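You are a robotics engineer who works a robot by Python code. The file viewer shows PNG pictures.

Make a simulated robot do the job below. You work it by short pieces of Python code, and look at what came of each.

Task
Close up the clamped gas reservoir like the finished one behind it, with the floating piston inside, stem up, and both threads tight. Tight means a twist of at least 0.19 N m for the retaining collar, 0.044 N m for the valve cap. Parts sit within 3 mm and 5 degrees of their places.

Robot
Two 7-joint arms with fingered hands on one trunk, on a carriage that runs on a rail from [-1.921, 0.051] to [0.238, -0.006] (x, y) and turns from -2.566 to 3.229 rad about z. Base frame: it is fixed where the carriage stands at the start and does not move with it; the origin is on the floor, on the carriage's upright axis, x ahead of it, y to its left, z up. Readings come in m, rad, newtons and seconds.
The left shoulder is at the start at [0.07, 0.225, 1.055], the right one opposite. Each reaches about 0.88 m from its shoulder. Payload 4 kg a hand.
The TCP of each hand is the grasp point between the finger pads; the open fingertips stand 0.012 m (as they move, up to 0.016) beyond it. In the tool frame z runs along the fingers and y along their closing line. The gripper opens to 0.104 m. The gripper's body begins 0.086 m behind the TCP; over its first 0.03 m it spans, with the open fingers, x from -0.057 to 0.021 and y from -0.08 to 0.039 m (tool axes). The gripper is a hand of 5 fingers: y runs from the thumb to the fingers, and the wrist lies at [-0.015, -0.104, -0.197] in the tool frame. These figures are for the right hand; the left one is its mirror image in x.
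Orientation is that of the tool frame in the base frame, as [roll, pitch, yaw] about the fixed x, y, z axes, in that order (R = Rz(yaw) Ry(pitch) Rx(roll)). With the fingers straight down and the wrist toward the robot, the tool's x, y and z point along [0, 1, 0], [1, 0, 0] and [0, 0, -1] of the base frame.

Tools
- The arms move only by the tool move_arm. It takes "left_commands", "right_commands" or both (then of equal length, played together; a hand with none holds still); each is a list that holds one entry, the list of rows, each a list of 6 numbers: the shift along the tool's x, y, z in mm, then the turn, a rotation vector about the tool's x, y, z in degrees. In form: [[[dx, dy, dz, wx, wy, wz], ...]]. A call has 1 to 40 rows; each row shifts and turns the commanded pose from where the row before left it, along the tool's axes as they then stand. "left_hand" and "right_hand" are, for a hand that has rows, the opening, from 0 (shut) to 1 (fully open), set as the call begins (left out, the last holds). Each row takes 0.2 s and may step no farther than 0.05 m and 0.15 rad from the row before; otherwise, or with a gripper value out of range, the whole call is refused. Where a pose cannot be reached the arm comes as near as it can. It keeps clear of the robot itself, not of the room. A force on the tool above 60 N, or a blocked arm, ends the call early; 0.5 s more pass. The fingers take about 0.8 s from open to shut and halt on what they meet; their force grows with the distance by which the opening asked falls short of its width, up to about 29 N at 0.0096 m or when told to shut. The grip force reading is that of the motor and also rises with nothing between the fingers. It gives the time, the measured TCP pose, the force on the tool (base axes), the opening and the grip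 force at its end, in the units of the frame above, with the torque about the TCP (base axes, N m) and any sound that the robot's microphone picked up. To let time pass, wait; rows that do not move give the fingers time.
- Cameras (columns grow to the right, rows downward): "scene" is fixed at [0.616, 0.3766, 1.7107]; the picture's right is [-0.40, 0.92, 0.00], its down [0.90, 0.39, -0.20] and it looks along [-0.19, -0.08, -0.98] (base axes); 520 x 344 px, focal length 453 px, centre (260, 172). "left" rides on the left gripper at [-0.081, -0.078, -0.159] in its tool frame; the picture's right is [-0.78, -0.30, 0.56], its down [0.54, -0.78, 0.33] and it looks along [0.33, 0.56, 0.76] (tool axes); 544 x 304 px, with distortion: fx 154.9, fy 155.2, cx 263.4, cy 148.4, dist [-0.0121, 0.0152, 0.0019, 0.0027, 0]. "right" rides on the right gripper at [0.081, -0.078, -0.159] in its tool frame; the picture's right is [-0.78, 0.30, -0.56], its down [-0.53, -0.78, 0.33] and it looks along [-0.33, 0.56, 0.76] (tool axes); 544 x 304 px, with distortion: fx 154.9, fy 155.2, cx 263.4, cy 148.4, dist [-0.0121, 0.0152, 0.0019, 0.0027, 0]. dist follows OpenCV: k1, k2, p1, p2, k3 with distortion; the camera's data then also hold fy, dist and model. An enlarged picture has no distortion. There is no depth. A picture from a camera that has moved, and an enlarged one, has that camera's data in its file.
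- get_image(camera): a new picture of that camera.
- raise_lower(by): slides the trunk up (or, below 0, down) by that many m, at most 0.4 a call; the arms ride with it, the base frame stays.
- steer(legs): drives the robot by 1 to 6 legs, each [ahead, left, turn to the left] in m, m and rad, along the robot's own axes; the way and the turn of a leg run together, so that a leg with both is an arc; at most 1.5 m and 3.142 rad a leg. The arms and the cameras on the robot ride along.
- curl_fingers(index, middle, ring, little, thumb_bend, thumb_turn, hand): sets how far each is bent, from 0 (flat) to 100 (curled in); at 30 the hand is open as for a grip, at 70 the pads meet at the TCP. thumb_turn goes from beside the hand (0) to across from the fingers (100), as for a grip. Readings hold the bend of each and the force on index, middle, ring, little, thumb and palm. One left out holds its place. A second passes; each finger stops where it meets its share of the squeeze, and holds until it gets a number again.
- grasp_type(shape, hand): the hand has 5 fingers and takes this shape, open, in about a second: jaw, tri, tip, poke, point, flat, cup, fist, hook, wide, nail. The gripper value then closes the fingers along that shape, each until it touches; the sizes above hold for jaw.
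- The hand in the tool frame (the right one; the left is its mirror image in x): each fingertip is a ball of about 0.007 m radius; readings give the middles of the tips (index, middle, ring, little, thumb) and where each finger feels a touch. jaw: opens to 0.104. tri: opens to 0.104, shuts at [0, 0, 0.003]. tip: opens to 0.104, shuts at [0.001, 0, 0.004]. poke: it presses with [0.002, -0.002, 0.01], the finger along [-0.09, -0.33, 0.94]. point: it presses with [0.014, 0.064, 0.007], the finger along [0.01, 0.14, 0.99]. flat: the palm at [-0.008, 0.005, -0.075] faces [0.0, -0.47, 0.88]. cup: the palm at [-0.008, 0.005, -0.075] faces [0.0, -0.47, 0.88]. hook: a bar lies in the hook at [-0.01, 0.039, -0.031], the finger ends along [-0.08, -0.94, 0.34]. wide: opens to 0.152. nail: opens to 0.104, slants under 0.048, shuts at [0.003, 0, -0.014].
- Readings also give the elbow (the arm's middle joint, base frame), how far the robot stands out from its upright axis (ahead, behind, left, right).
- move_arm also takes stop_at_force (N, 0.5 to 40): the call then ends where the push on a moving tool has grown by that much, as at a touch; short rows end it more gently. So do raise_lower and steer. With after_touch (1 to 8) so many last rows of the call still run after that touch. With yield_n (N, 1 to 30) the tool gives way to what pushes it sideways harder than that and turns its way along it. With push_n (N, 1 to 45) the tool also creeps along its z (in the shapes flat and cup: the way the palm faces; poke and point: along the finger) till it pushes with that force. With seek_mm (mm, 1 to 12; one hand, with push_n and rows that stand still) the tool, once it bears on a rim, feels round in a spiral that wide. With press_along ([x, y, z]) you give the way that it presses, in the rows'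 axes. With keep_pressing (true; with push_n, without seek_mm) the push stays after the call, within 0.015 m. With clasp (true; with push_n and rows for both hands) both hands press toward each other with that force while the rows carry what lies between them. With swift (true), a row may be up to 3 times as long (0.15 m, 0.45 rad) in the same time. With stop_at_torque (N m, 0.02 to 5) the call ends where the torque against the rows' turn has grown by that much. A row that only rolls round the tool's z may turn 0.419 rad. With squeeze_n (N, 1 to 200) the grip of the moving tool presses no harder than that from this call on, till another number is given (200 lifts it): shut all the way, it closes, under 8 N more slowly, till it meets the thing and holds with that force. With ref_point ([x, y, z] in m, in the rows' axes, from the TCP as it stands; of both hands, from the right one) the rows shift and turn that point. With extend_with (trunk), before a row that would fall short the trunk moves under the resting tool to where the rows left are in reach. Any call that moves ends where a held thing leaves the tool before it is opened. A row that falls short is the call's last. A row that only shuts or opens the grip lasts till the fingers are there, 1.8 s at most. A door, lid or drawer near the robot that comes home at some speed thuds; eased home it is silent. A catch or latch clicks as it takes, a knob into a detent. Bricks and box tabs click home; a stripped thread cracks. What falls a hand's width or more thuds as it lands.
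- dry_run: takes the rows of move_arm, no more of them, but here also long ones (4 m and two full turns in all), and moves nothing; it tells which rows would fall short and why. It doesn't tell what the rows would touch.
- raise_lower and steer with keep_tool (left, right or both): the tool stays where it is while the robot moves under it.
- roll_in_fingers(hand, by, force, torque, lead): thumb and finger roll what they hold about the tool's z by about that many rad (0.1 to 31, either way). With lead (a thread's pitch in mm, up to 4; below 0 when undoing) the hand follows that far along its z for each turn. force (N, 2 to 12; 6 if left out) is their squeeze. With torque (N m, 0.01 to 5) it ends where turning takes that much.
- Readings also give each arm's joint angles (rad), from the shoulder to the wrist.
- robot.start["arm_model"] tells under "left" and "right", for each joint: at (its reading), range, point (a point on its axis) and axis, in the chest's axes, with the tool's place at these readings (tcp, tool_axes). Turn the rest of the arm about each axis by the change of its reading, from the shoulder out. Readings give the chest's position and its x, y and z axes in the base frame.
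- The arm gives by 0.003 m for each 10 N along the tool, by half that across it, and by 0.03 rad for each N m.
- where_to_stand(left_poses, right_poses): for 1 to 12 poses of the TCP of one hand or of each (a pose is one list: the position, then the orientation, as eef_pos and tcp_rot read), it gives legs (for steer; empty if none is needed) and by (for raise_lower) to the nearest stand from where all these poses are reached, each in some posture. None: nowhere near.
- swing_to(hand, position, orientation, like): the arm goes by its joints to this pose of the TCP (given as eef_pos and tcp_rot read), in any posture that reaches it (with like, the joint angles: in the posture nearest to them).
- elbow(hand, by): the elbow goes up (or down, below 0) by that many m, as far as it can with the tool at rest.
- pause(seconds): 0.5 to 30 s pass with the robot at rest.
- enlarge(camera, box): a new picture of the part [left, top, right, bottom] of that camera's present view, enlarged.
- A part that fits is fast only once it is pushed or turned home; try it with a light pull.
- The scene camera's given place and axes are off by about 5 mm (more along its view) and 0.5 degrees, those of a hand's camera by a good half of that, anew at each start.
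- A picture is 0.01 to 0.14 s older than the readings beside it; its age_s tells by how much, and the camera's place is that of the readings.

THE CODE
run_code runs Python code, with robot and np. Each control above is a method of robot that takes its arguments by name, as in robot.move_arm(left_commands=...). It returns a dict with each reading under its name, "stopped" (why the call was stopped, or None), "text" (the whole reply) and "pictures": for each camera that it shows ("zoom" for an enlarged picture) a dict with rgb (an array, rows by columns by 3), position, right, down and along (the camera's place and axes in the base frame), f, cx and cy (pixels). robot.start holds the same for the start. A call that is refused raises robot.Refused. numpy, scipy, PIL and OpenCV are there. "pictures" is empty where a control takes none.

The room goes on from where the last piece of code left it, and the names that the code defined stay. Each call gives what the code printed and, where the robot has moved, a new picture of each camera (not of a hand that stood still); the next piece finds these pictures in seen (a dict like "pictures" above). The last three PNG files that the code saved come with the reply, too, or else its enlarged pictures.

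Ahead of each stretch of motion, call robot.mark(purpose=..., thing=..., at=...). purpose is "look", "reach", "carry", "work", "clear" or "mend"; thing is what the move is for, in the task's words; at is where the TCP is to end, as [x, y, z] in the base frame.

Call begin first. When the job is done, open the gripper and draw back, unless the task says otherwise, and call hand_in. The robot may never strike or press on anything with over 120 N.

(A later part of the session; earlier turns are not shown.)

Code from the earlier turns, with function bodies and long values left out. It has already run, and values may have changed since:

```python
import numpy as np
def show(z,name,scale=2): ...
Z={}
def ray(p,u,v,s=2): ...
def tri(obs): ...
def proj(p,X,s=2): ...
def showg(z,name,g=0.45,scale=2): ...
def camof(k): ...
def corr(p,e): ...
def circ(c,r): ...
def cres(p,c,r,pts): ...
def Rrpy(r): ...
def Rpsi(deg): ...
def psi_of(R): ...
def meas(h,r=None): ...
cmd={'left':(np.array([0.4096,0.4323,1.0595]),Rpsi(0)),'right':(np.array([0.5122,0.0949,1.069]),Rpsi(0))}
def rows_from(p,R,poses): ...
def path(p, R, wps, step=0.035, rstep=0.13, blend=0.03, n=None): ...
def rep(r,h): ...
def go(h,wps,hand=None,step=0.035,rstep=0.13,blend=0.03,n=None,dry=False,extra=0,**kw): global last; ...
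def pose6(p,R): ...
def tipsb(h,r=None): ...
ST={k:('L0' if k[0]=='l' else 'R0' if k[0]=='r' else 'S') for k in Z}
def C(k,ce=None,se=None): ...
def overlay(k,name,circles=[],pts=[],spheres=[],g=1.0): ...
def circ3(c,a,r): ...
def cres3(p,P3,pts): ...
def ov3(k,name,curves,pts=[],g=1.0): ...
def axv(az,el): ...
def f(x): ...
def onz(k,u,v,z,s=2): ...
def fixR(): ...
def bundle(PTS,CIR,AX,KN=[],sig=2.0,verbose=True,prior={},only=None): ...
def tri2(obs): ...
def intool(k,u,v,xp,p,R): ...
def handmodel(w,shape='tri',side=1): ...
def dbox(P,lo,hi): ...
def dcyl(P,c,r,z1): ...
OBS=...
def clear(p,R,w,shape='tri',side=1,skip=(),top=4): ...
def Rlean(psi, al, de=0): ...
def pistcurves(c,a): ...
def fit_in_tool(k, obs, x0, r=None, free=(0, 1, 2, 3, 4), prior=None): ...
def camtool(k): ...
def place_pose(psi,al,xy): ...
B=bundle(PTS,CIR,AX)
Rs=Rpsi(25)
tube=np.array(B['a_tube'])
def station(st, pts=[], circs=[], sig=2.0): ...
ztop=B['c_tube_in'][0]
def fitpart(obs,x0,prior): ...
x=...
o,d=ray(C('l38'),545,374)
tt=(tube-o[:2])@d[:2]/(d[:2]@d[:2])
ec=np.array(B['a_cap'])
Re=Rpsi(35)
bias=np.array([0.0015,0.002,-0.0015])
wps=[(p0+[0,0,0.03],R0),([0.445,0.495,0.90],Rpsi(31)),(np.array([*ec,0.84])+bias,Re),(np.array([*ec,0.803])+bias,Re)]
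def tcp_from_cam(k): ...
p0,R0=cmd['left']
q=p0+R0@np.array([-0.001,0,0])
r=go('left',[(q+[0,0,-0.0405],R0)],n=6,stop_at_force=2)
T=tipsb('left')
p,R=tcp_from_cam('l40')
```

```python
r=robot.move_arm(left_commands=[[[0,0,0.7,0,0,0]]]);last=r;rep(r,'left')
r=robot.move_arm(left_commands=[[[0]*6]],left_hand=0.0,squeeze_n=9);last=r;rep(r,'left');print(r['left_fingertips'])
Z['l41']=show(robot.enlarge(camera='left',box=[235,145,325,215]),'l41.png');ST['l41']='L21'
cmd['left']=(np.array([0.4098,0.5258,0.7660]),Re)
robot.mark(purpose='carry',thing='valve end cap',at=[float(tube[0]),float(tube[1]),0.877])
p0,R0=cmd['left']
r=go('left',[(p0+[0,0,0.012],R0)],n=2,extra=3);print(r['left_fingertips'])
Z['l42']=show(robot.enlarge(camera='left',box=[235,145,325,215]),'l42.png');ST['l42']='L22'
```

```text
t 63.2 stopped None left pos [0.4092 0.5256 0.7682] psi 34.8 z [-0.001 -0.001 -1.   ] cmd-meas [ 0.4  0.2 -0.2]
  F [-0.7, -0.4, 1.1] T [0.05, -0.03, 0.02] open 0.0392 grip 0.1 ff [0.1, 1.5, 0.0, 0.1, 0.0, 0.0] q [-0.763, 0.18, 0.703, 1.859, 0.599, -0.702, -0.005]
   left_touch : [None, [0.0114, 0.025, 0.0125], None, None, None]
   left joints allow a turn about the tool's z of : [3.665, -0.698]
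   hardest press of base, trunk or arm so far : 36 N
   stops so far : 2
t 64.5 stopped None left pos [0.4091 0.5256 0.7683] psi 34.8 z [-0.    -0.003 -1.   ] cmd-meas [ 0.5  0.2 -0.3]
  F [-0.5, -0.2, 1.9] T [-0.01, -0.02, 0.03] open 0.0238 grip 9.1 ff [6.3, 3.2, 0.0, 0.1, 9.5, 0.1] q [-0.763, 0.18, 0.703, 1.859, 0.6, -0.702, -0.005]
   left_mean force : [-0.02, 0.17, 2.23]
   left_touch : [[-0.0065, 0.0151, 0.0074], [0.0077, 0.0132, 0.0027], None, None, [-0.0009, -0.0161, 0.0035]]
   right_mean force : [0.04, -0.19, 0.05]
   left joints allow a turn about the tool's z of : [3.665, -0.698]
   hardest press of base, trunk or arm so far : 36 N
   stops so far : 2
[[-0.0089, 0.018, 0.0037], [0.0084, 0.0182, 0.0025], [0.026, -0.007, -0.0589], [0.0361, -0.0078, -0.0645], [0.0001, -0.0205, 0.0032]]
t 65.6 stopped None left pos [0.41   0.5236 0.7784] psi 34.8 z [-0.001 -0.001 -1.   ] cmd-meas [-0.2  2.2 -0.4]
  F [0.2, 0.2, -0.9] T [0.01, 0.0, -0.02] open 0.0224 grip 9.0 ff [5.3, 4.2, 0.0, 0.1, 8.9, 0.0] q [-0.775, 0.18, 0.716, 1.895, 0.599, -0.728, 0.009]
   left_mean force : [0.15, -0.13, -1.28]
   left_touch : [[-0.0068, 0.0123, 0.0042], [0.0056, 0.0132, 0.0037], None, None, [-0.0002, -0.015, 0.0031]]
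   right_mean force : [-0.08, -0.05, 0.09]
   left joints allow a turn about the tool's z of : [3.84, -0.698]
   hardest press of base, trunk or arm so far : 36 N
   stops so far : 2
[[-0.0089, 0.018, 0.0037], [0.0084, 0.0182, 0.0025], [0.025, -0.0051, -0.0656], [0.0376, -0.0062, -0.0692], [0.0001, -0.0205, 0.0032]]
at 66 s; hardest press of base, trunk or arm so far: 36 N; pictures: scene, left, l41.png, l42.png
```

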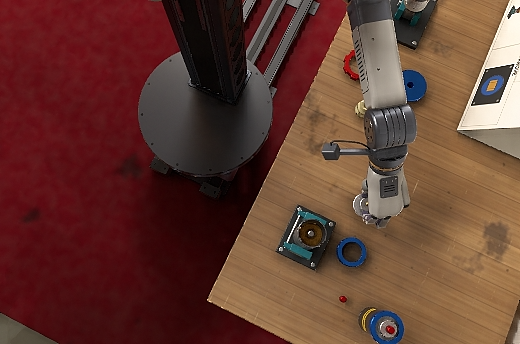

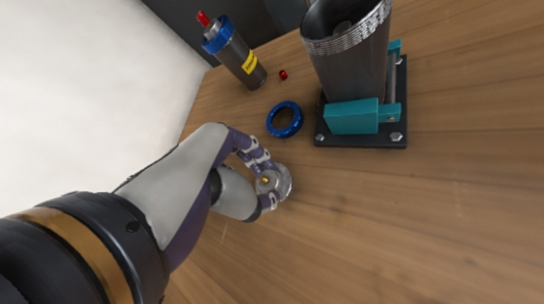

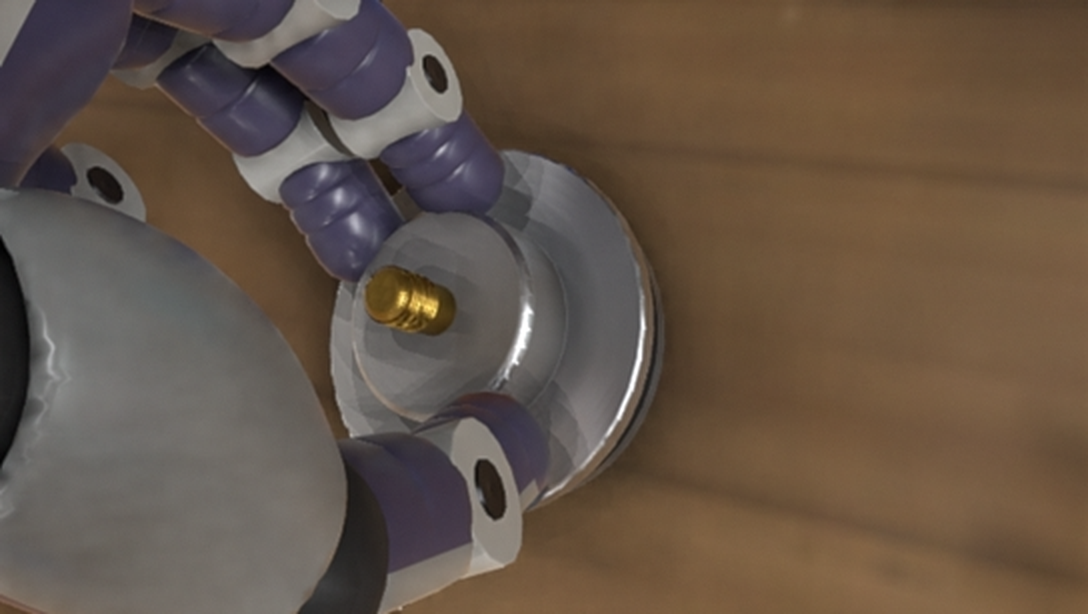

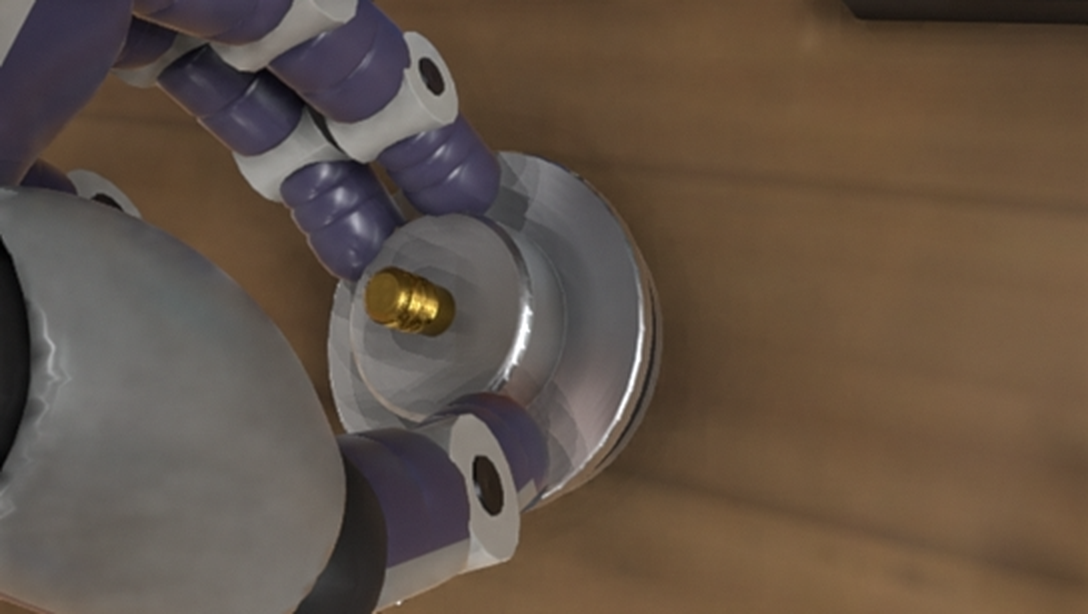

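```python
p0,R0=cmd['left']
tgt=np.array([tube[0]+0.002,tube[1]+0.0025,0.896])
wps=[(p0+[0.006,-0.005,0.06],Re),([0.46,0.483,0.912],Rpsi(29)),([tgt[0],tgt[1],0.914],Rs),(tgt,Rs)]
print([clear(p,R,0.024,top=1)[0][0] for p,R in path(p0,R0,wps,step=0.024,blend=0.015)])
print([round(float(OBS['tube']((p+[0,0,-0.028])[None])[0])*1000) for p,R in path(p0,R0,wps,step=0.024,blend=0.015)])
r=go('left',wps,step=0.024,blend=0.015,extra=1);print(r['left_fingertips'],r['left_elbow'])
Z['l43']=show(robot.enlarge(camera='left',box=[235,145,335,225]),'l43.png');ST['l43']='L23'
Z['l44']=show(robot.enlarge(camera='left',box=[235,145,325,215]),'l44.png');ST['l44']='L23'
Z['s43']=show(robot.enlarge(camera='scene',box=[275,200,355,260]),'s43.png');ST['s43']='S'
```

```text
[4.9, 22.3, 43.2, 62.8, 60.2, 49.8, 45.6, 39.9, 35.5, 36.1, 28.4, 18.5]
[110, 107, 103, 92, 78, 65, 52, 38, 24, 23, 15, 5]
t 68.5 stopped None left pos [0.519  0.4351 0.8955] psi 24.8 z [ 0.003  0.002 -1.   ] cmd-meas [0.3 3.6 0.5]
  F [0.1, 1.2, -1.3] T [0.03, 0.01, -0.01] open 0.0218 grip 8.7 ff [5.3, 3.4, 0.0, 0.0, 9.0, 0.0] q [-0.635, 0.311, 0.579, 2.292, 0.424, -1.178, 0.248]
   left_touch : [[-0.0066, 0.0139, 0.0034], [0.0068, 0.0125, 0.0037], None, None, [-0.0006, -0.0148, 0.0032]]
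   left joints allow a turn about the tool's z of : [4.014, -1.92]
   hardest press of base, trunk or arm so far : 36 N
   stops so far : 2
[[-0.0089, 0.018, 0.0037], [0.0096, 0.018, 0.0041], [0.025, -0.0051, -0.0656], [0.0376, -0.0062, -0.0692], [0.0001, -0.0205, 0.0032]] [0.1126, 0.3352, 1.0366]
at 68 s; hardest press of base, trunk or arm so far: 36 N; pictures: scene, left, l43.png, l44.png, s43.png
```

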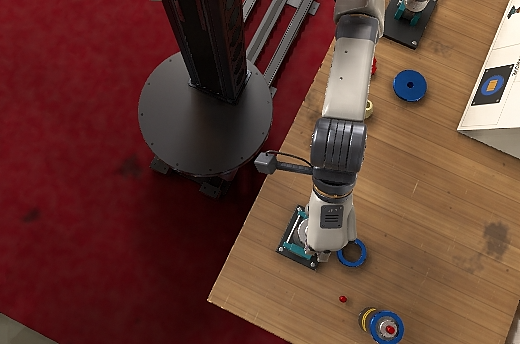

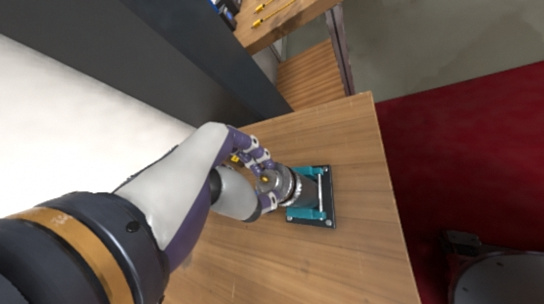

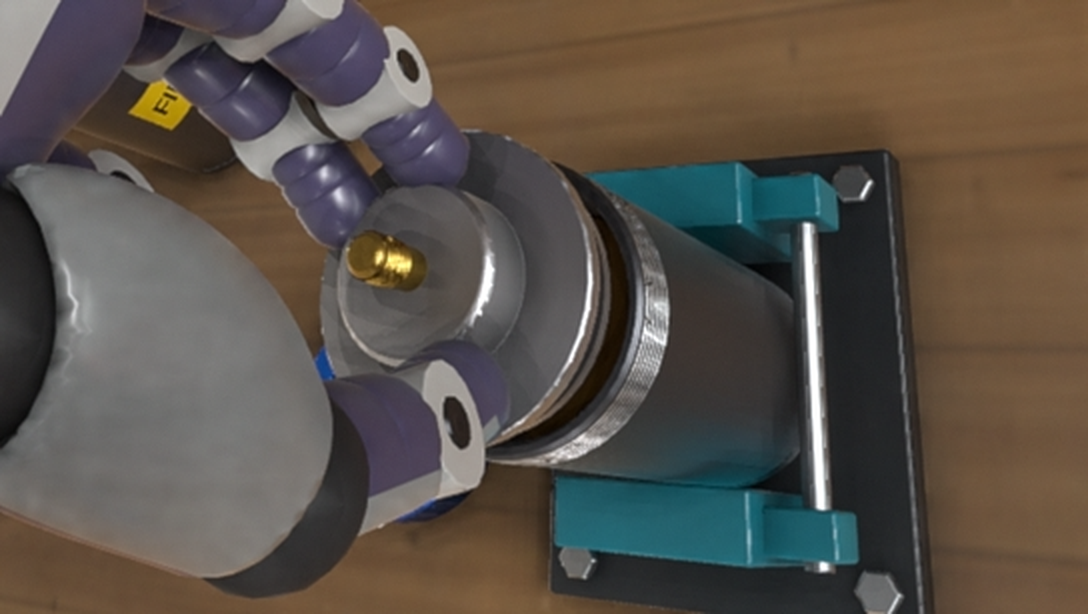

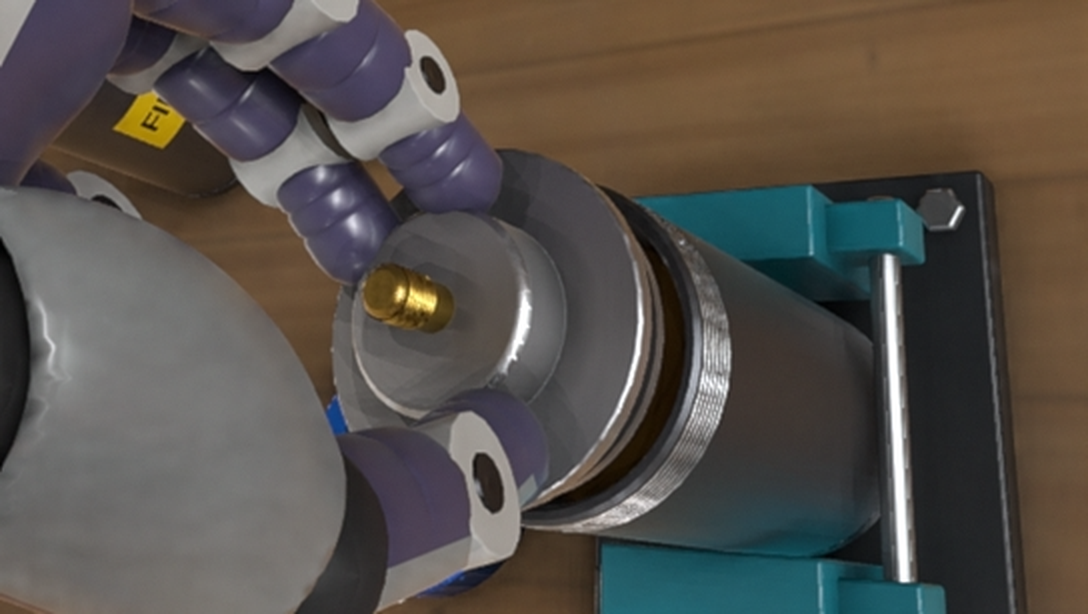

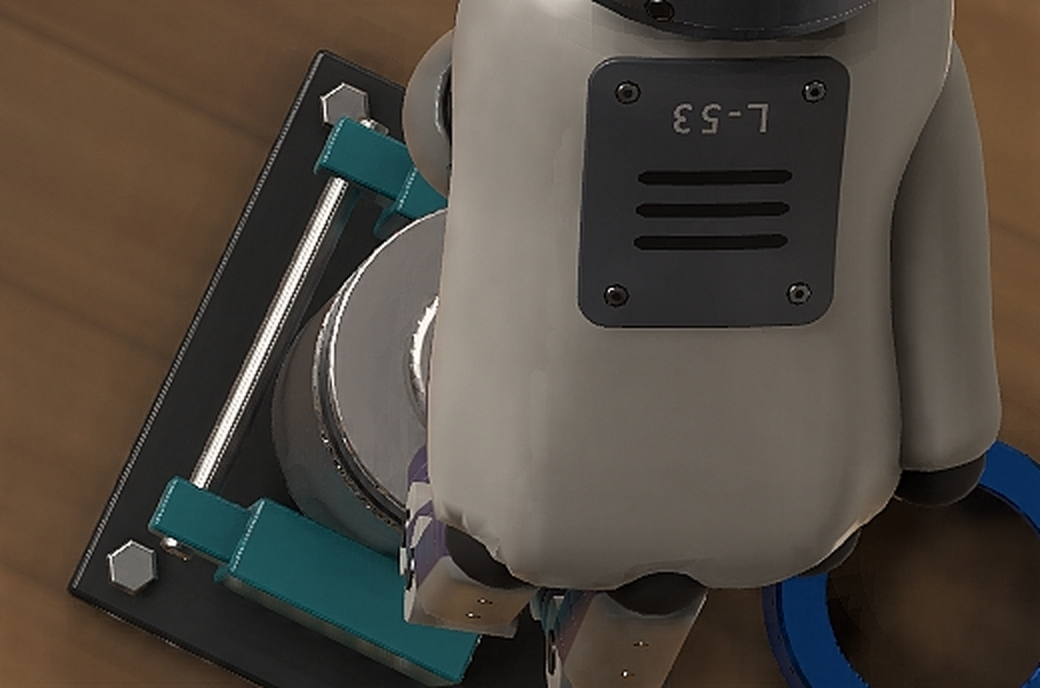

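```python
station('L23',[('l43',B['p_b2'],852,183),('l43',B['p_b1'],879,592),('l43',B['p_b3'],577,562),('l44',B['p_b2'],940,209)],
        [('l44',[*tube,ztop],0.0246,[(645,240),(675,290),(686,350),(676,415),(645,465),(600,500),(560,512)])])
x=fitpart([('l44',0.014,0.0263,[(510,150),(570,172),(620,230),(641,310),(632,380),(600,445),(545,492),(333,340),(342,410)]),
 ('l44',0.0255,0.0139,[(450,212),(500,238),(519,300),(505,355),(400,408),(358,340)]),
 ('s43',0.014,0.0263,[(440,213),(390,244),(350,297),(333,365),(345,430),(380,485)]),
 ('s43',0.0255,0.0145,[(432,303),(412,355),(424,405)])],[*tube,0.869,0,0],[.003,.003,.0015,.03,.03])
print('offset mm',((x[:2]-tube)*1000).round(1),'gap',x[2]-ztop)
a=np.array([x[3],x[4],1.])
ov3('l44','o1.png',[circ([*tube,ztop],0.0246),circ3(x[:3]+a*0.014,a,0.0263),circ3(x[:3],a,0.0236)],pts=[x[:3]+a*0.0382])
ov3('s43','o2.png',[circ([*tube,ztop],0.0246),circ3(x[:3]+a*0.014,a,0.0263)])
```

```text
L23 err [-1.3 -0.3  0.1 -1.7  0.5  2.2] rms 1.04
pos [0.5179 0.4359 0.8682] tilt deg [-0.1 -0.1] sd [ 0.3  0.2  0.3 14.1  8.7] rms 0.71
offset mm [ 0.6 -0.3] gap 0.006154124579441755
at 68 s; hardest press of base, trunk or arm so far: 36 N; pictures: o1.png, o2.png
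```

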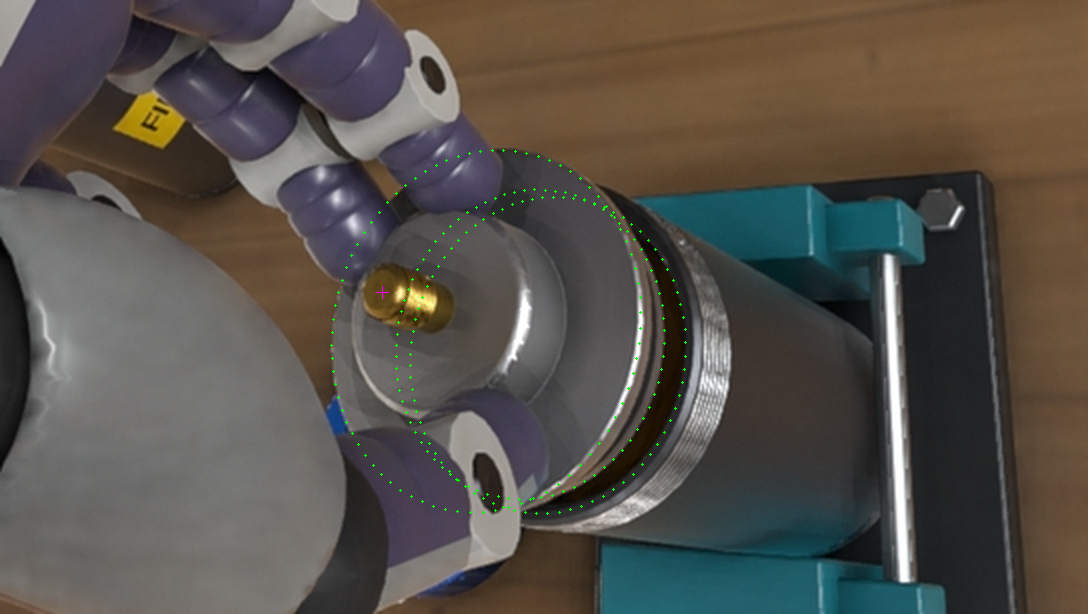

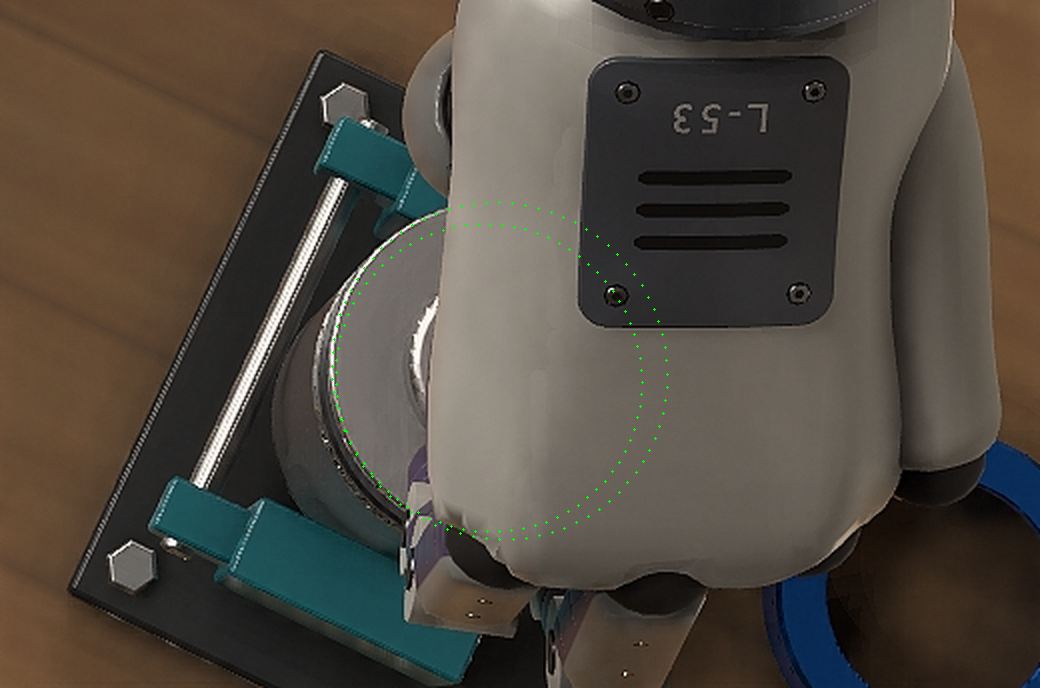

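```python
p0,R0=cmd['left']
q=p0+[-0.0005,0.0004,-0.003]
r=go('left',[(q,R0),(q+[0,0,-0.019],R0)],n=10,blend=0.001,stop_at_force=5);print(r['left_fingertips'])
Z['l45']=show(robot.enlarge(camera='left',box=[235,145,335,225]),'l45.png');ST['l45']='L24'
Z['l46']=show(robot.enlarge(camera='left',box=[235,145,325,215]),'l46.png');ST['l46']='L24'
```

```text
t 71.0 stopped stopped in row 10 (left hand): the force on the tool changed by as much as was asked; the commanded pose now lies on the row's line, as far along as the tool got left pos [0.519  0.4373 0.88  ] psi 24.8 z [ 0.005  0.003 -1.   ] cmd-meas [-0.2  1.8 -6. ]
  F [0.7, 0.1, -0.9] T [0.03, -0.02, 0.03] open 0.0214 grip 8.8 ff [5.5, 3.8, 0.1, 0.0, 8.5, 0.0] q [-0.634, 0.295, 0.559, 2.248, 0.405, -1.127, 0.234]
   left_touch : [[-0.008, 0.0139, 0.0036], [0.007, 0.0127, 0.0044], None, None, [-0.0002, -0.0144, 0.0029]]
   left joints allow a turn about the tool's z of : [4.014, -1.396]
   heard : snap
   hardest press of base, trunk or arm so far : 36 N
   stops so far : 2
   stopped in row 10 (left hand) : the force on the tool changed by as much as was asked; the commanded pose now lies on the row's line, as far along as the tool got
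[[-0.0089, 0.018, 0.0037], [0.0096, 0.018, 0.0041], [0.025, -0.0051, -0.0656], [0.0376, -0.0062, -0.0692], [0.0001, -0.0205, 0.0032]]
at 71 s; hardest press of base, trunk or arm so far: 36 N; pictures: scene, left, l45.png, l46.png
```

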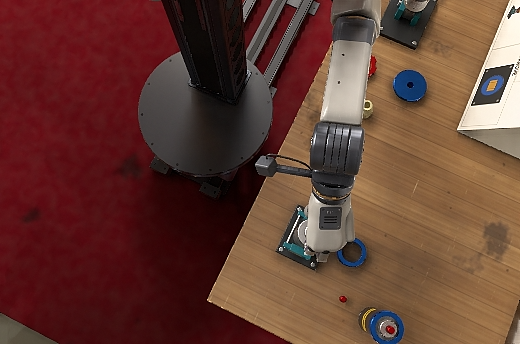

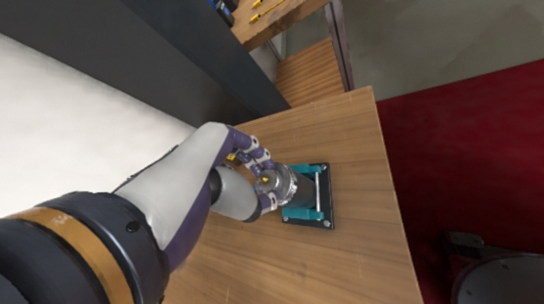

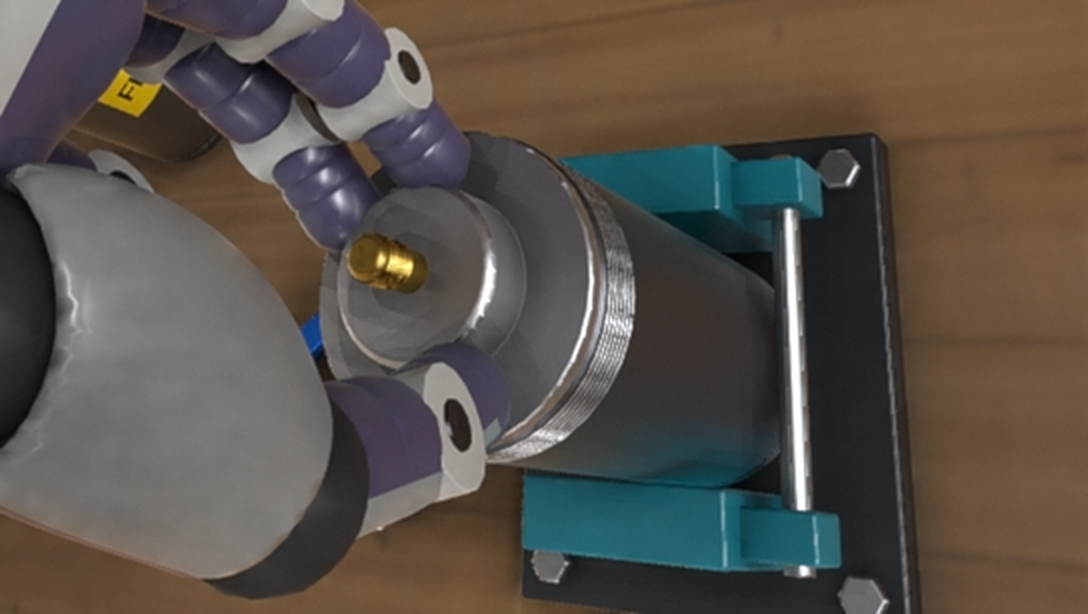

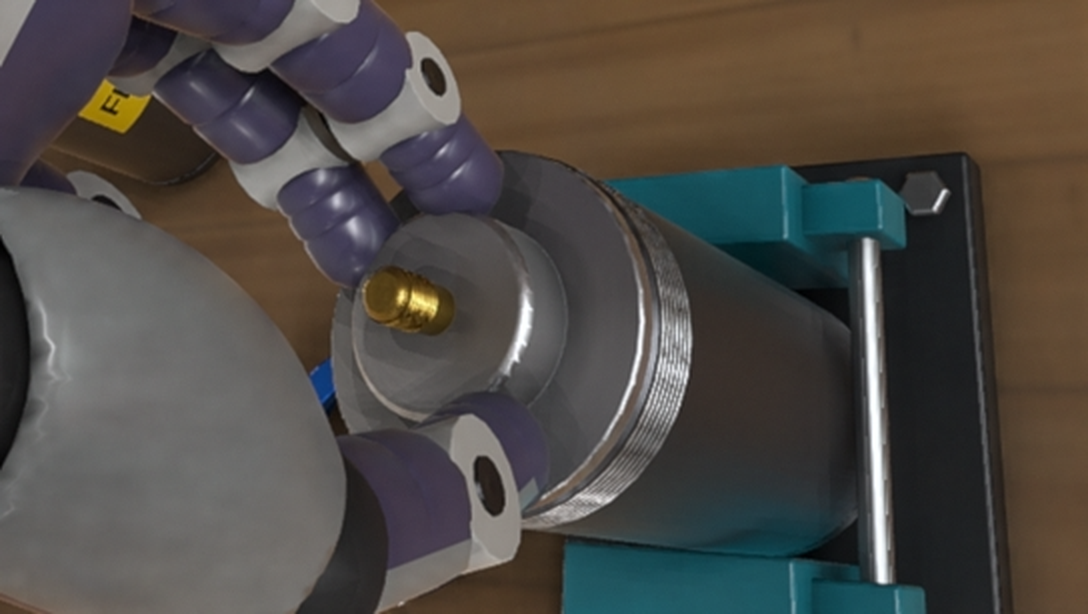

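```python
station('L24',[('l45',B['p_b2'],838,168),('l45',B['p_b1'],862,598),('l45',B['p_b3'],549,567),('l46',B['p_b2'],924,192)],[])
x=fitpart([('l46',0.014,0.0263,[(510,152),(570,172),(620,230),(641,310),(632,380),(600,445),(545,494),(332,340),(342,412)]),
 ('l46',0.0255,0.0139,[(450,214),(500,240),(519,302),(505,357),(400,411),(358,342)])],[*tube,0.851,0,0],[.0004,.0004,.005,.03,.03])
print('flange top',x[2]+0.014)
co=np.array(B['a_collar']);Rc=Rpsi(5)
robot.mark(purpose='reach',thing='retaining collar',at=[float(co[0]),float(co[1]),0.752])
cmd['left']=(np.array([0.5188,0.4385,0.879]),Rs);p0,R0=cmd['left']
tc=np.array([co[0]+0.002,co[1]+0.0025,0.785])
wps=[(p0+[0,0.002,0.028],R0),([0.511,0.51,0.905],Rpsi(11)),(tc+[0,0,0.065],Rc),(tc,Rc)]
OBS['tube']=lambda P:np.minimum(np.minimum(dcyl(P,tube,0.028,0.865),dcyl(P,tube,0.015,0.877)),dcyl(P,tube,0.004,0.8895))
OBS.pop('endcap')
print([clear(p,R,0.076,top=1)[0] for p,R in path(p0,R0,wps,step=0.026,blend=0.015)])
print(clear(tc-[0,0,0.033],Rc,0.076,skip=('collar',)))
r=go('left',wps,hand=0.74,step=0.026,blend=0.015,extra=1);print(r['left_elbow'])
Z['l47']=show(robot.enlarge(camera='left',box=[225,135,345,235]),'l47.png');ST['l47']='L25'
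overlay('l47','o1.png',circles=[([*co,0.7536],0.0289),([*co,0.7536],0.0209)])
Z['s47']=show(robot.enlarge(camera='scene',box=[275,200,355,260]),'s47.png');ST['s47']='S'
overlay('s47','o2.png',circles=[([*tube,0.865],0.0263),([*tube,0.8765],0.0139)],pts=[[*tube,0.889]])
p,R=tcp_from_cam('l47');print(p.round(4),'collar in tool',(R.T@(np.array([*co,0.7536])-p)).round(4))
```

```text
L24 err [-0.7  0.6  0.5 -0.1 -0.4  0.5] rms 0.78
pos [0.5172 0.4362 0.8512] tilt deg [-0.3  0.5] sd [ 0.3  0.3  0.5 12.3  8.1] rms 0.61
flange top 0.8652403760490212
[(17.7, 'tube', 'thumb'), (26.9, 'tube', 'thumb'), (34.2, 'tube', 'thumb'), (47.9, 'tube', 'thumb'), (56.3, 'tube', 'thumb'), (62.1, 'tube', 'finger'), (56.6, 'fin', 'finger'), (53.9, 'collar', 'thumb'), (29.8, 'collar', 'thumb'), (19.4, 'collar', 'thumb')]
[(-1.0, 'table', 'finger'), (30.2, 'red', 'finger'), (41.6, 'plate', 'thumb'), (50.4, 'tube', 'palm')]
t 73.4 stopped None left pos [0.5101 0.534  0.7839] psi 4.7 z [ 0.004 -0.001 -1.   ] cmd-meas [-0.8  2.   1.1]
  F [-0.8, -0.1, -0.1] T [0.0, -0.01, 0.04] open 0.0776 grip 0.1 ff [0.0, 0.0, 0.0, 0.0, 0.0, 0.0] q [-0.661, 0.55, 0.555, 1.681, 1.058, -0.738, -0.483]
   left joints allow a turn about the tool's z of : [2.967, -4.538]
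   hardest press of base, trunk or arm so far : 36 N
   stops so far : 2
[0.1235, 0.4058, 1.0661]
[0.5072 0.5344 0.783 ] collar in tool [-0.0008 -0.0001  0.0294]
at 73 s; hardest press of base, trunk or arm so far: 36 N; pictures: scene, left, o1.png, s47.png, o2.png
```

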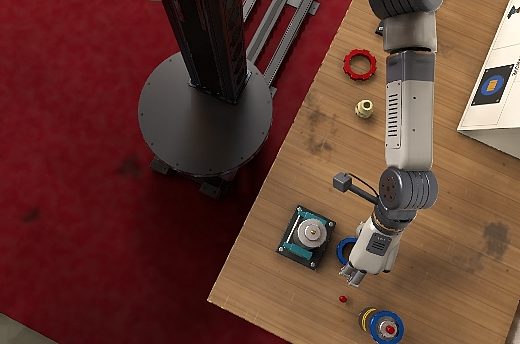

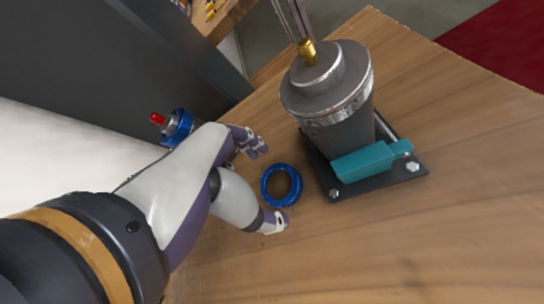

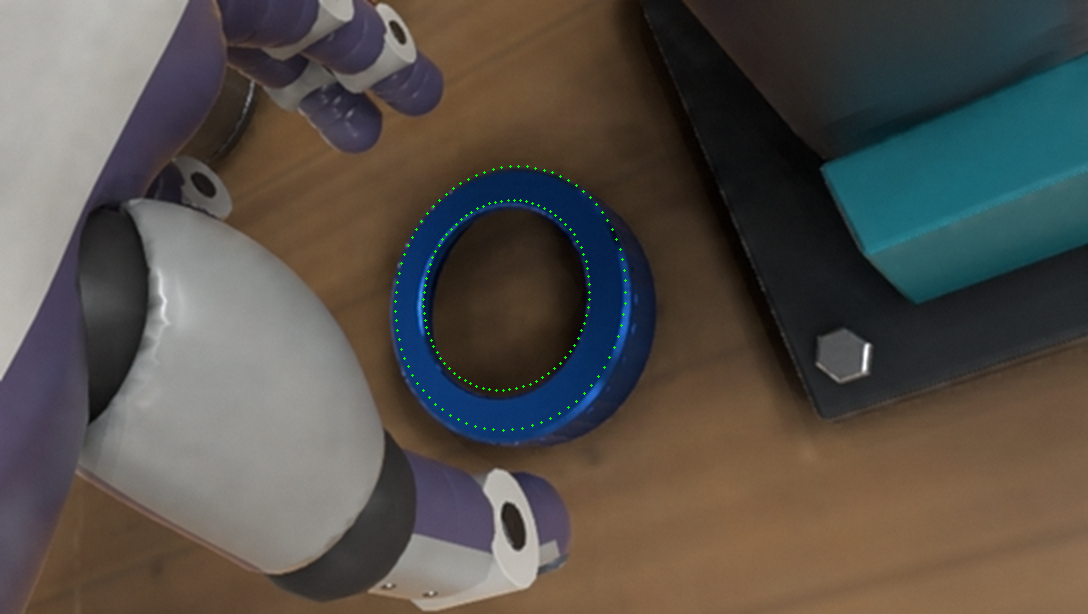

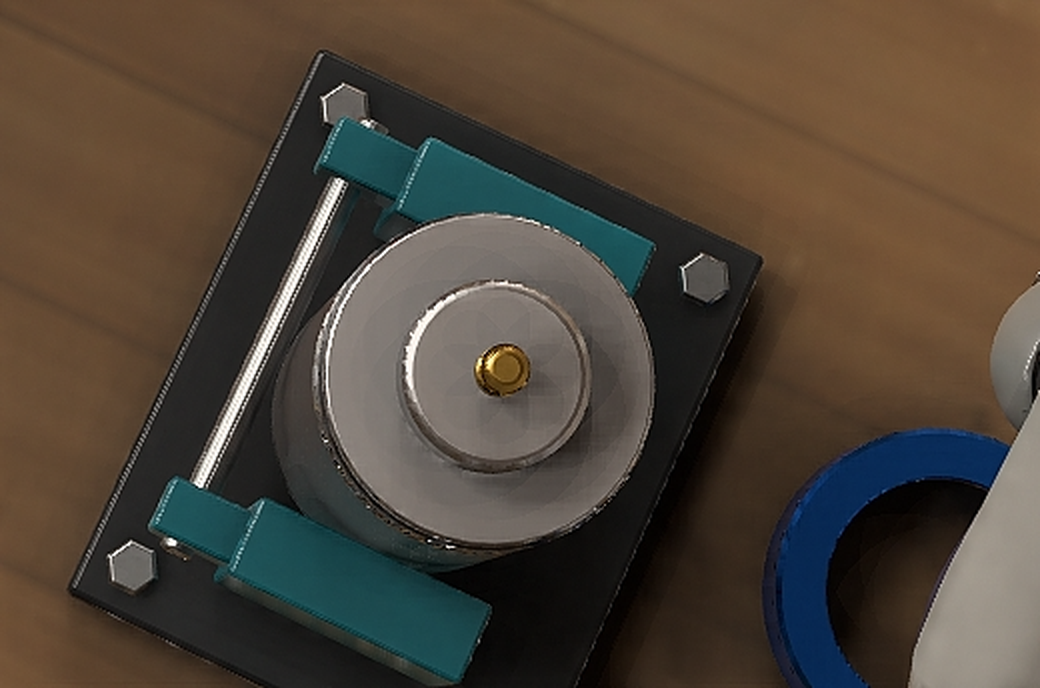

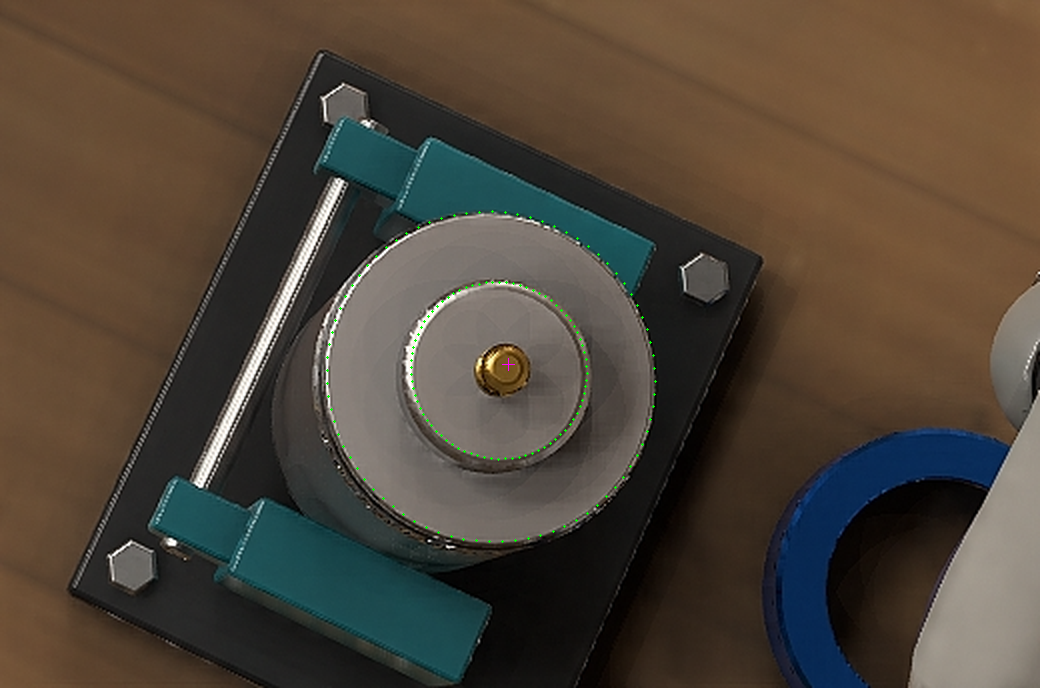

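```python
p0,R0=cmd['left']
q=p0+R0@np.array([0.0002,0.0005,0])
r=go('left',[(q+[0,0,-0.018],R0)],n=2)
r=go('left',[(q+[0,0,-0.031],R0)],n=4,stop_at_force=2);print(r['left_fingertips'])
Z['l48']=show(robot.enlarge(camera='left',box=[225,135,335,230]),'l48.png');ST['l48']='L26'
overlay('l48','o1.png',circles=[([*co,0.7536],0.0289),([*co,0.7536],0.0209)])
p,R=tcp_from_cam('l48');print(p.round(4),'collar in tool',(R.T@(np.array([*co,0.7536])-p)).round(4))
```

```text
t 74.2 stopped None left pos [0.5089 0.5356 0.766 ] psi 4.7 z [ 0.004 -0.001 -1.   ] cmd-meas [0.9 0.6 1. ]
  F [0.3, 0.2, 0.1] T [0.0, 0.0, 0.0] open 0.0776 grip 0.0 ff [0.0, 0.1, 0.1, 0.1, 0.1, 0.1] q [-0.637, 0.545, 0.525, 1.627, 1.072, -0.707, -0.524]
   left joints allow a turn about the tool's z of : [2.967, -4.538]
   hardest press of base, trunk or arm so far : 36 N
   stops so far : 2
t 75.6 stopped None left pos [0.5086 0.5347 0.7546] psi 4.7 z [ 0.004 -0.001 -1.   ] cmd-meas [ 1.2  1.5 -0.6]
  F [-0.4, 0.3, 0.3] T [0.02, 0.03, 0.02] open 0.0776 grip 0.1 ff [0.0, 0.1, 0.1, 0.1, 0.0, 0.0] q [-0.618, 0.539, 0.504, 1.588, 1.08, -0.684, -0.552]
   left joints allow a turn about the tool's z of : [2.967, -4.538]
   hardest press of base, trunk or arm so far : 36 N
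   stops so far : 2
[[-0.0087, 0.0449, 0.0038], [0.0089, 0.0459, 0.0041], [0.0254, -0.0066, -0.057], [0.0357, -0.0089, -0.0625], [-0.0001, -0.0457, 0.0025]]
[0.5094 0.535  0.7531] collar in tool [-0.0013 -0.0022 -0.0005]
at 76 s; hardest press of base, trunk or arm so far: 36 N; pictures: scene, left, l48.png, o1.png
```

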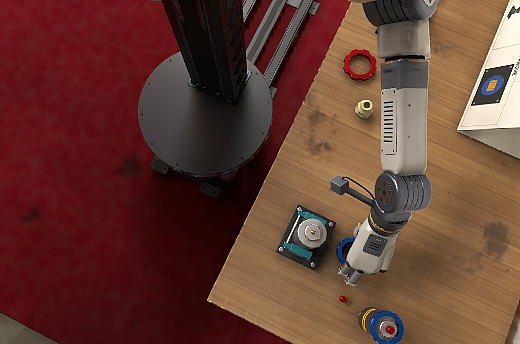

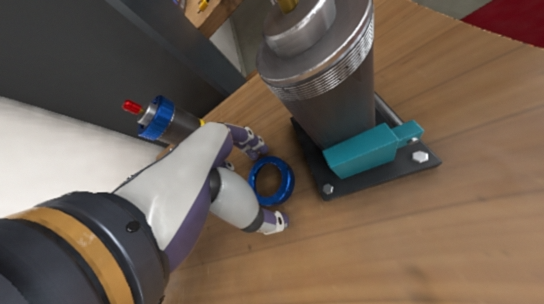

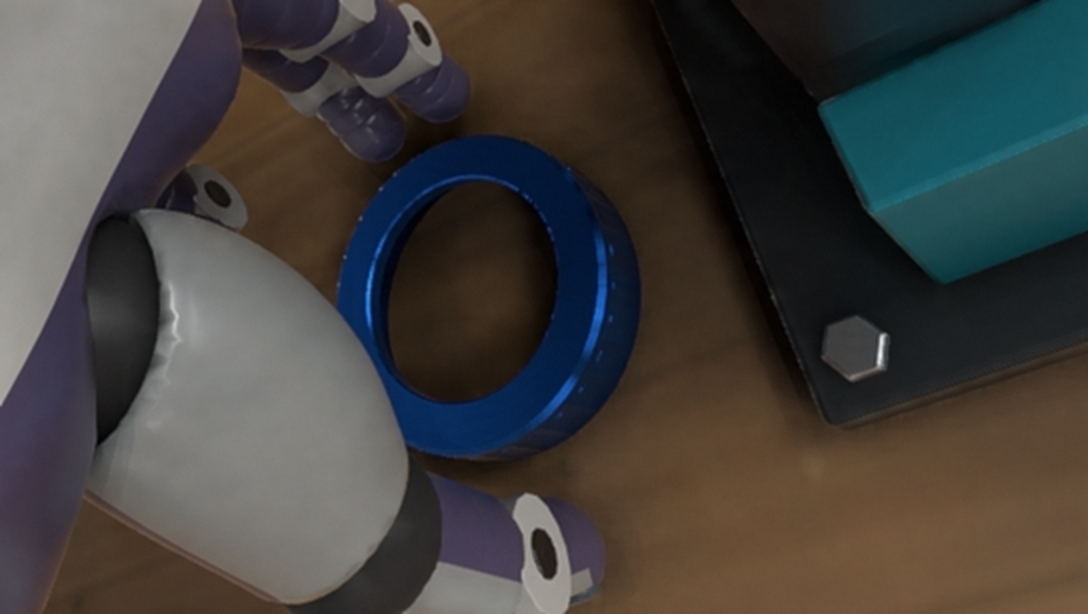

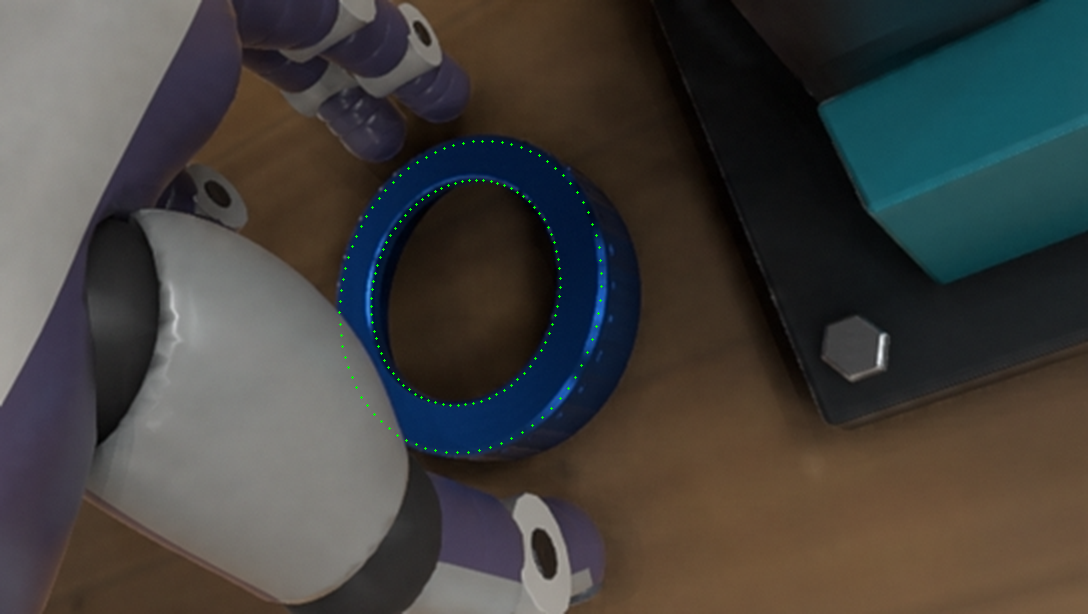

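```python
p0,R0=cmd['left']
r=go('left',[(p0+[0,0,-0.0013],R0)],n=1)
r=robot.move_arm(left_commands=[[[0]*6]],left_hand=0.0,squeeze_n=10);last=r;rep(r,'left');print(r['left_fingertips'])
Z['l49']=show(robot.enlarge(camera='left',box=[225,135,335,230]),'l49.png');ST['l49']='L27'
p0,R0=cmd['left']
for ps0,ps1 in ((100,-140),(80,-170),(120,-60)):
    w=[(p0+[0,0.003,0.10],Rpsi(10)),([0.513,0.50,0.915],Rpsi(35)),([0.519,0.438,0.915],Rpsi(ps0)),([0.519,0.438,0.875],Rpsi(ps0))]+[([0.519,0.438,0.872],Rpsi(a)) for a in np.linspace(ps0,ps1,5)[1:]]
    print(ps0,ps1);d=go('left',w,dry=True,step=0.05,rstep=0.3)
```

```text
t 76.1 stopped None left pos [0.5089 0.5358 0.7529] psi 4.7 z [ 0.004 -0.001 -1.   ] cmd-meas [ 0.9  0.4 -0.2]
  F [0.5, 0.3, 0.3] T [0.01, -0.03, -0.02] open 0.0776 grip 0.0 ff [0.1, 0.0, 0.0, 0.0, 0.0, 0.0] q [-0.616, 0.539, 0.501, 1.585, 1.082, -0.682, -0.555]
   left joints allow a turn about the tool's z of : [2.967, -4.538]
   hardest press of base, trunk or arm so far : 36 N
   stops so far : 2
t 77.6 stopped None left pos [0.5089 0.5357 0.7529] psi 4.7 z [ 0.004 -0.001 -1.   ] cmd-meas [ 0.9  0.5 -0.2]
  F [-0.6, -0.4, 0.6] T [-0.02, 0.01, 0.01] open 0.0538 grip 10.0 ff [3.4, 4.3, 0.0, 0.0, 7.5, 0.0] q [-0.616, 0.539, 0.501, 1.585, 1.08, -0.682, -0.555]
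   left_mean force : [0.02, 0.02, 0.01]
   left_touch : [[-0.0083, 0.0282, 0.0031], [0.0066, 0.0292, 0.0043], None, None, [-0.0002, -0.03, 0.0029]]
   right_mean force : [0.09, 0.11, -0.01]
   left joints allow a turn about the tool's z of : [2.967, -4.538]
   hardest press of base, trunk or arm so far : 36 N
   stops so far : 2
[[-0.0093, 0.0337, 0.0037], [0.009, 0.0342, 0.0052], [0.0252, -0.0069, -0.0579], [0.0356, -0.008, -0.0636], [0.0002, -0.0347, 0.0024]]
100 -140
every row is in reach
left fingertips at the last pose, as now bent (base frame): [[0.487, 0.422, 0.868], [0.498, 0.408, 0.868], [0.54, 0.422, 0.93], [0.548, 0.414, 0.935], [0.546, 0.459, 0.869]]
80 -170
every row is in reach
left fingertips at the last pose, as now bent (base frame): [[0.484, 0.44, 0.868], [0.487, 0.422, 0.868], [0.53, 0.413, 0.93], [0.533, 0.403, 0.935], [0.553, 0.443, 0.869]]
120 -60
every row is in reach
left fingertips at the last pose, as now bent (base frame): [[0.528, 0.403, 0.868], [0.543, 0.412, 0.868], [0.537, 0.455, 0.93], [0.546, 0.462, 0.935], [0.501, 0.467, 0.869]]
at 78 s; hardest press of base, trunk or arm so far: 36 N; pictures: scene, left, l49.png
```

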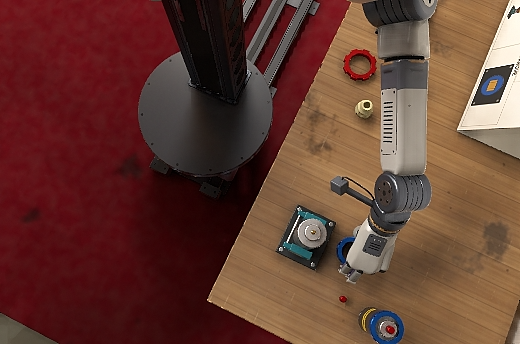

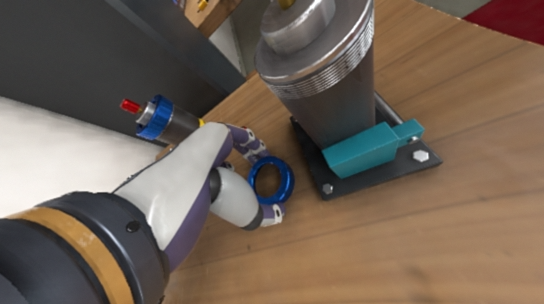

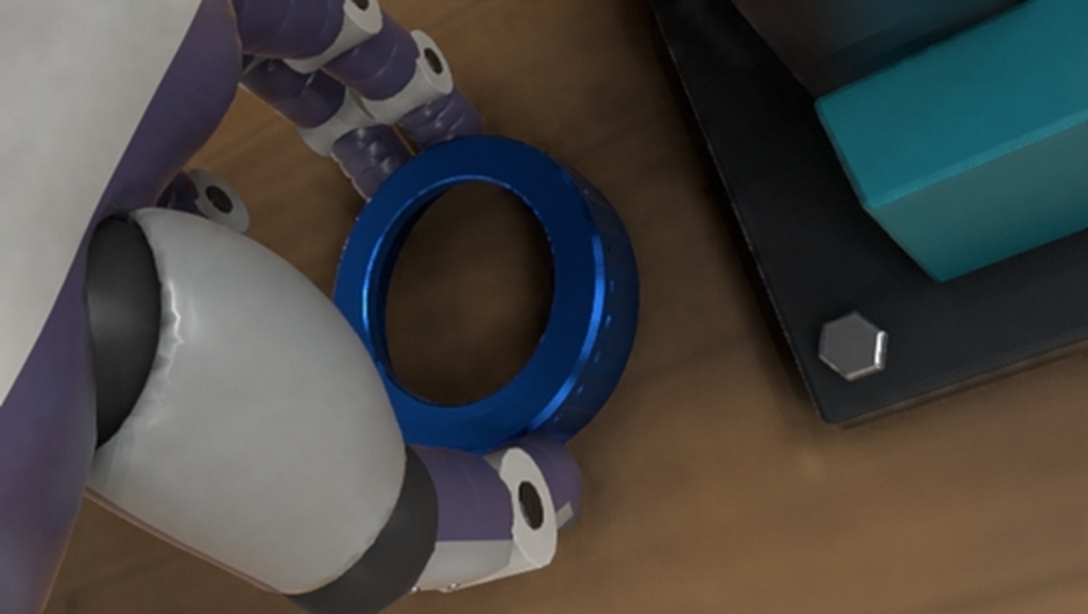

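```python
robot.mark(purpose='carry',thing='retaining collar',at=[float(tube[0]),float(tube[1]),0.875])
Rk=Rpsi(100);tgt=np.array([tube[0],tube[1]+0.0025,0.886])
wps=[(p0+[0,0.002,0.05],Rpsi(6)),([0.51,0.533,0.905],Rpsi(30)),([0.513,0.49,0.92],Rpsi(60)),([tgt[0],tgt[1],0.92],Rpsi(94)),(tgt,Rk)]
OBS.pop('collar')
P=path(p0,R0,wps,step=0.026,rstep=0.14,blend=0.015)
print([clear(p,R,0.054,top=1)[0][0] for p,R in P])
print([round(float(OBS['tube'](circ(p+[0,0,-0.0145],0.03)).min())*1000) for p,R in P])
r=go('left',wps,step=0.026,rstep=0.14,blend=0.015,extra=1);print(r['left_fingertips'],r['left_elbow'])
Z['l50']=show(robot.enlarge(camera='left',box=[225,135,345,235]),'l50.png');ST['l50']='L28'
Z['l51']=show(robot.enlarge(camera='left',box=[240,150,320,210]),'l51.png');ST['l51']='L28'
Z['s50']=show(robot.enlarge(camera='scene',box=[275,200,355,260]),'s50.png');ST['s50']='S'
```

```text
[13.2, 37.8, 55.3, 56.9, 59.1, 57.5, 56.3, 47.9, 41.6, 34.4, 25.3, 18.7, 17.3, 20.8, 24.8, 13.6, 7.1]
[43, 44, 44, 42, 41, 41, 44, 39, 35, 30, 22, 16, 16, 20, 25, 14, 7]
t 81.5 stopped None left pos [0.5153 0.4361 0.8874] psi 99.9 z [ 0.003  0.001 -1.   ] cmd-meas [ 2.   2.6 -1.4]
  F [0.2, -0.2, -1.0] T [0.03, 0.02, -0.02] open 0.0528 grip 9.8 ff [4.8, 5.2, 0.0, 0.0, 9.7, 0.0] q [-0.236, 0.112, 0.326, 2.194, -0.487, -1.881, 1.278]
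   left_touch : [[-0.0077, 0.029, 0.0032], [0.0067, 0.0293, 0.0035], None, None, [-0.0008, -0.0299, 0.003]]
   left joints allow a turn about the tool's z of : [6.283, -0.698]
   hardest press of base, trunk or arm so far : 36 N
   stops so far : 2
[[-0.0093, 0.0337, 0.0037], [0.0094, 0.0333, 0.005], [0.0243, -0.0045, -0.0666], [0.0371, -0.0058, -0.07], [-0.0005, -0.0348, 0.0023]] [0.2269, 0.2652, 0.9708]
at 82 s; hardest press of base, trunk or arm so far: 36 N; pictures: scene, left, l50.png, l51.png, s50.png
```

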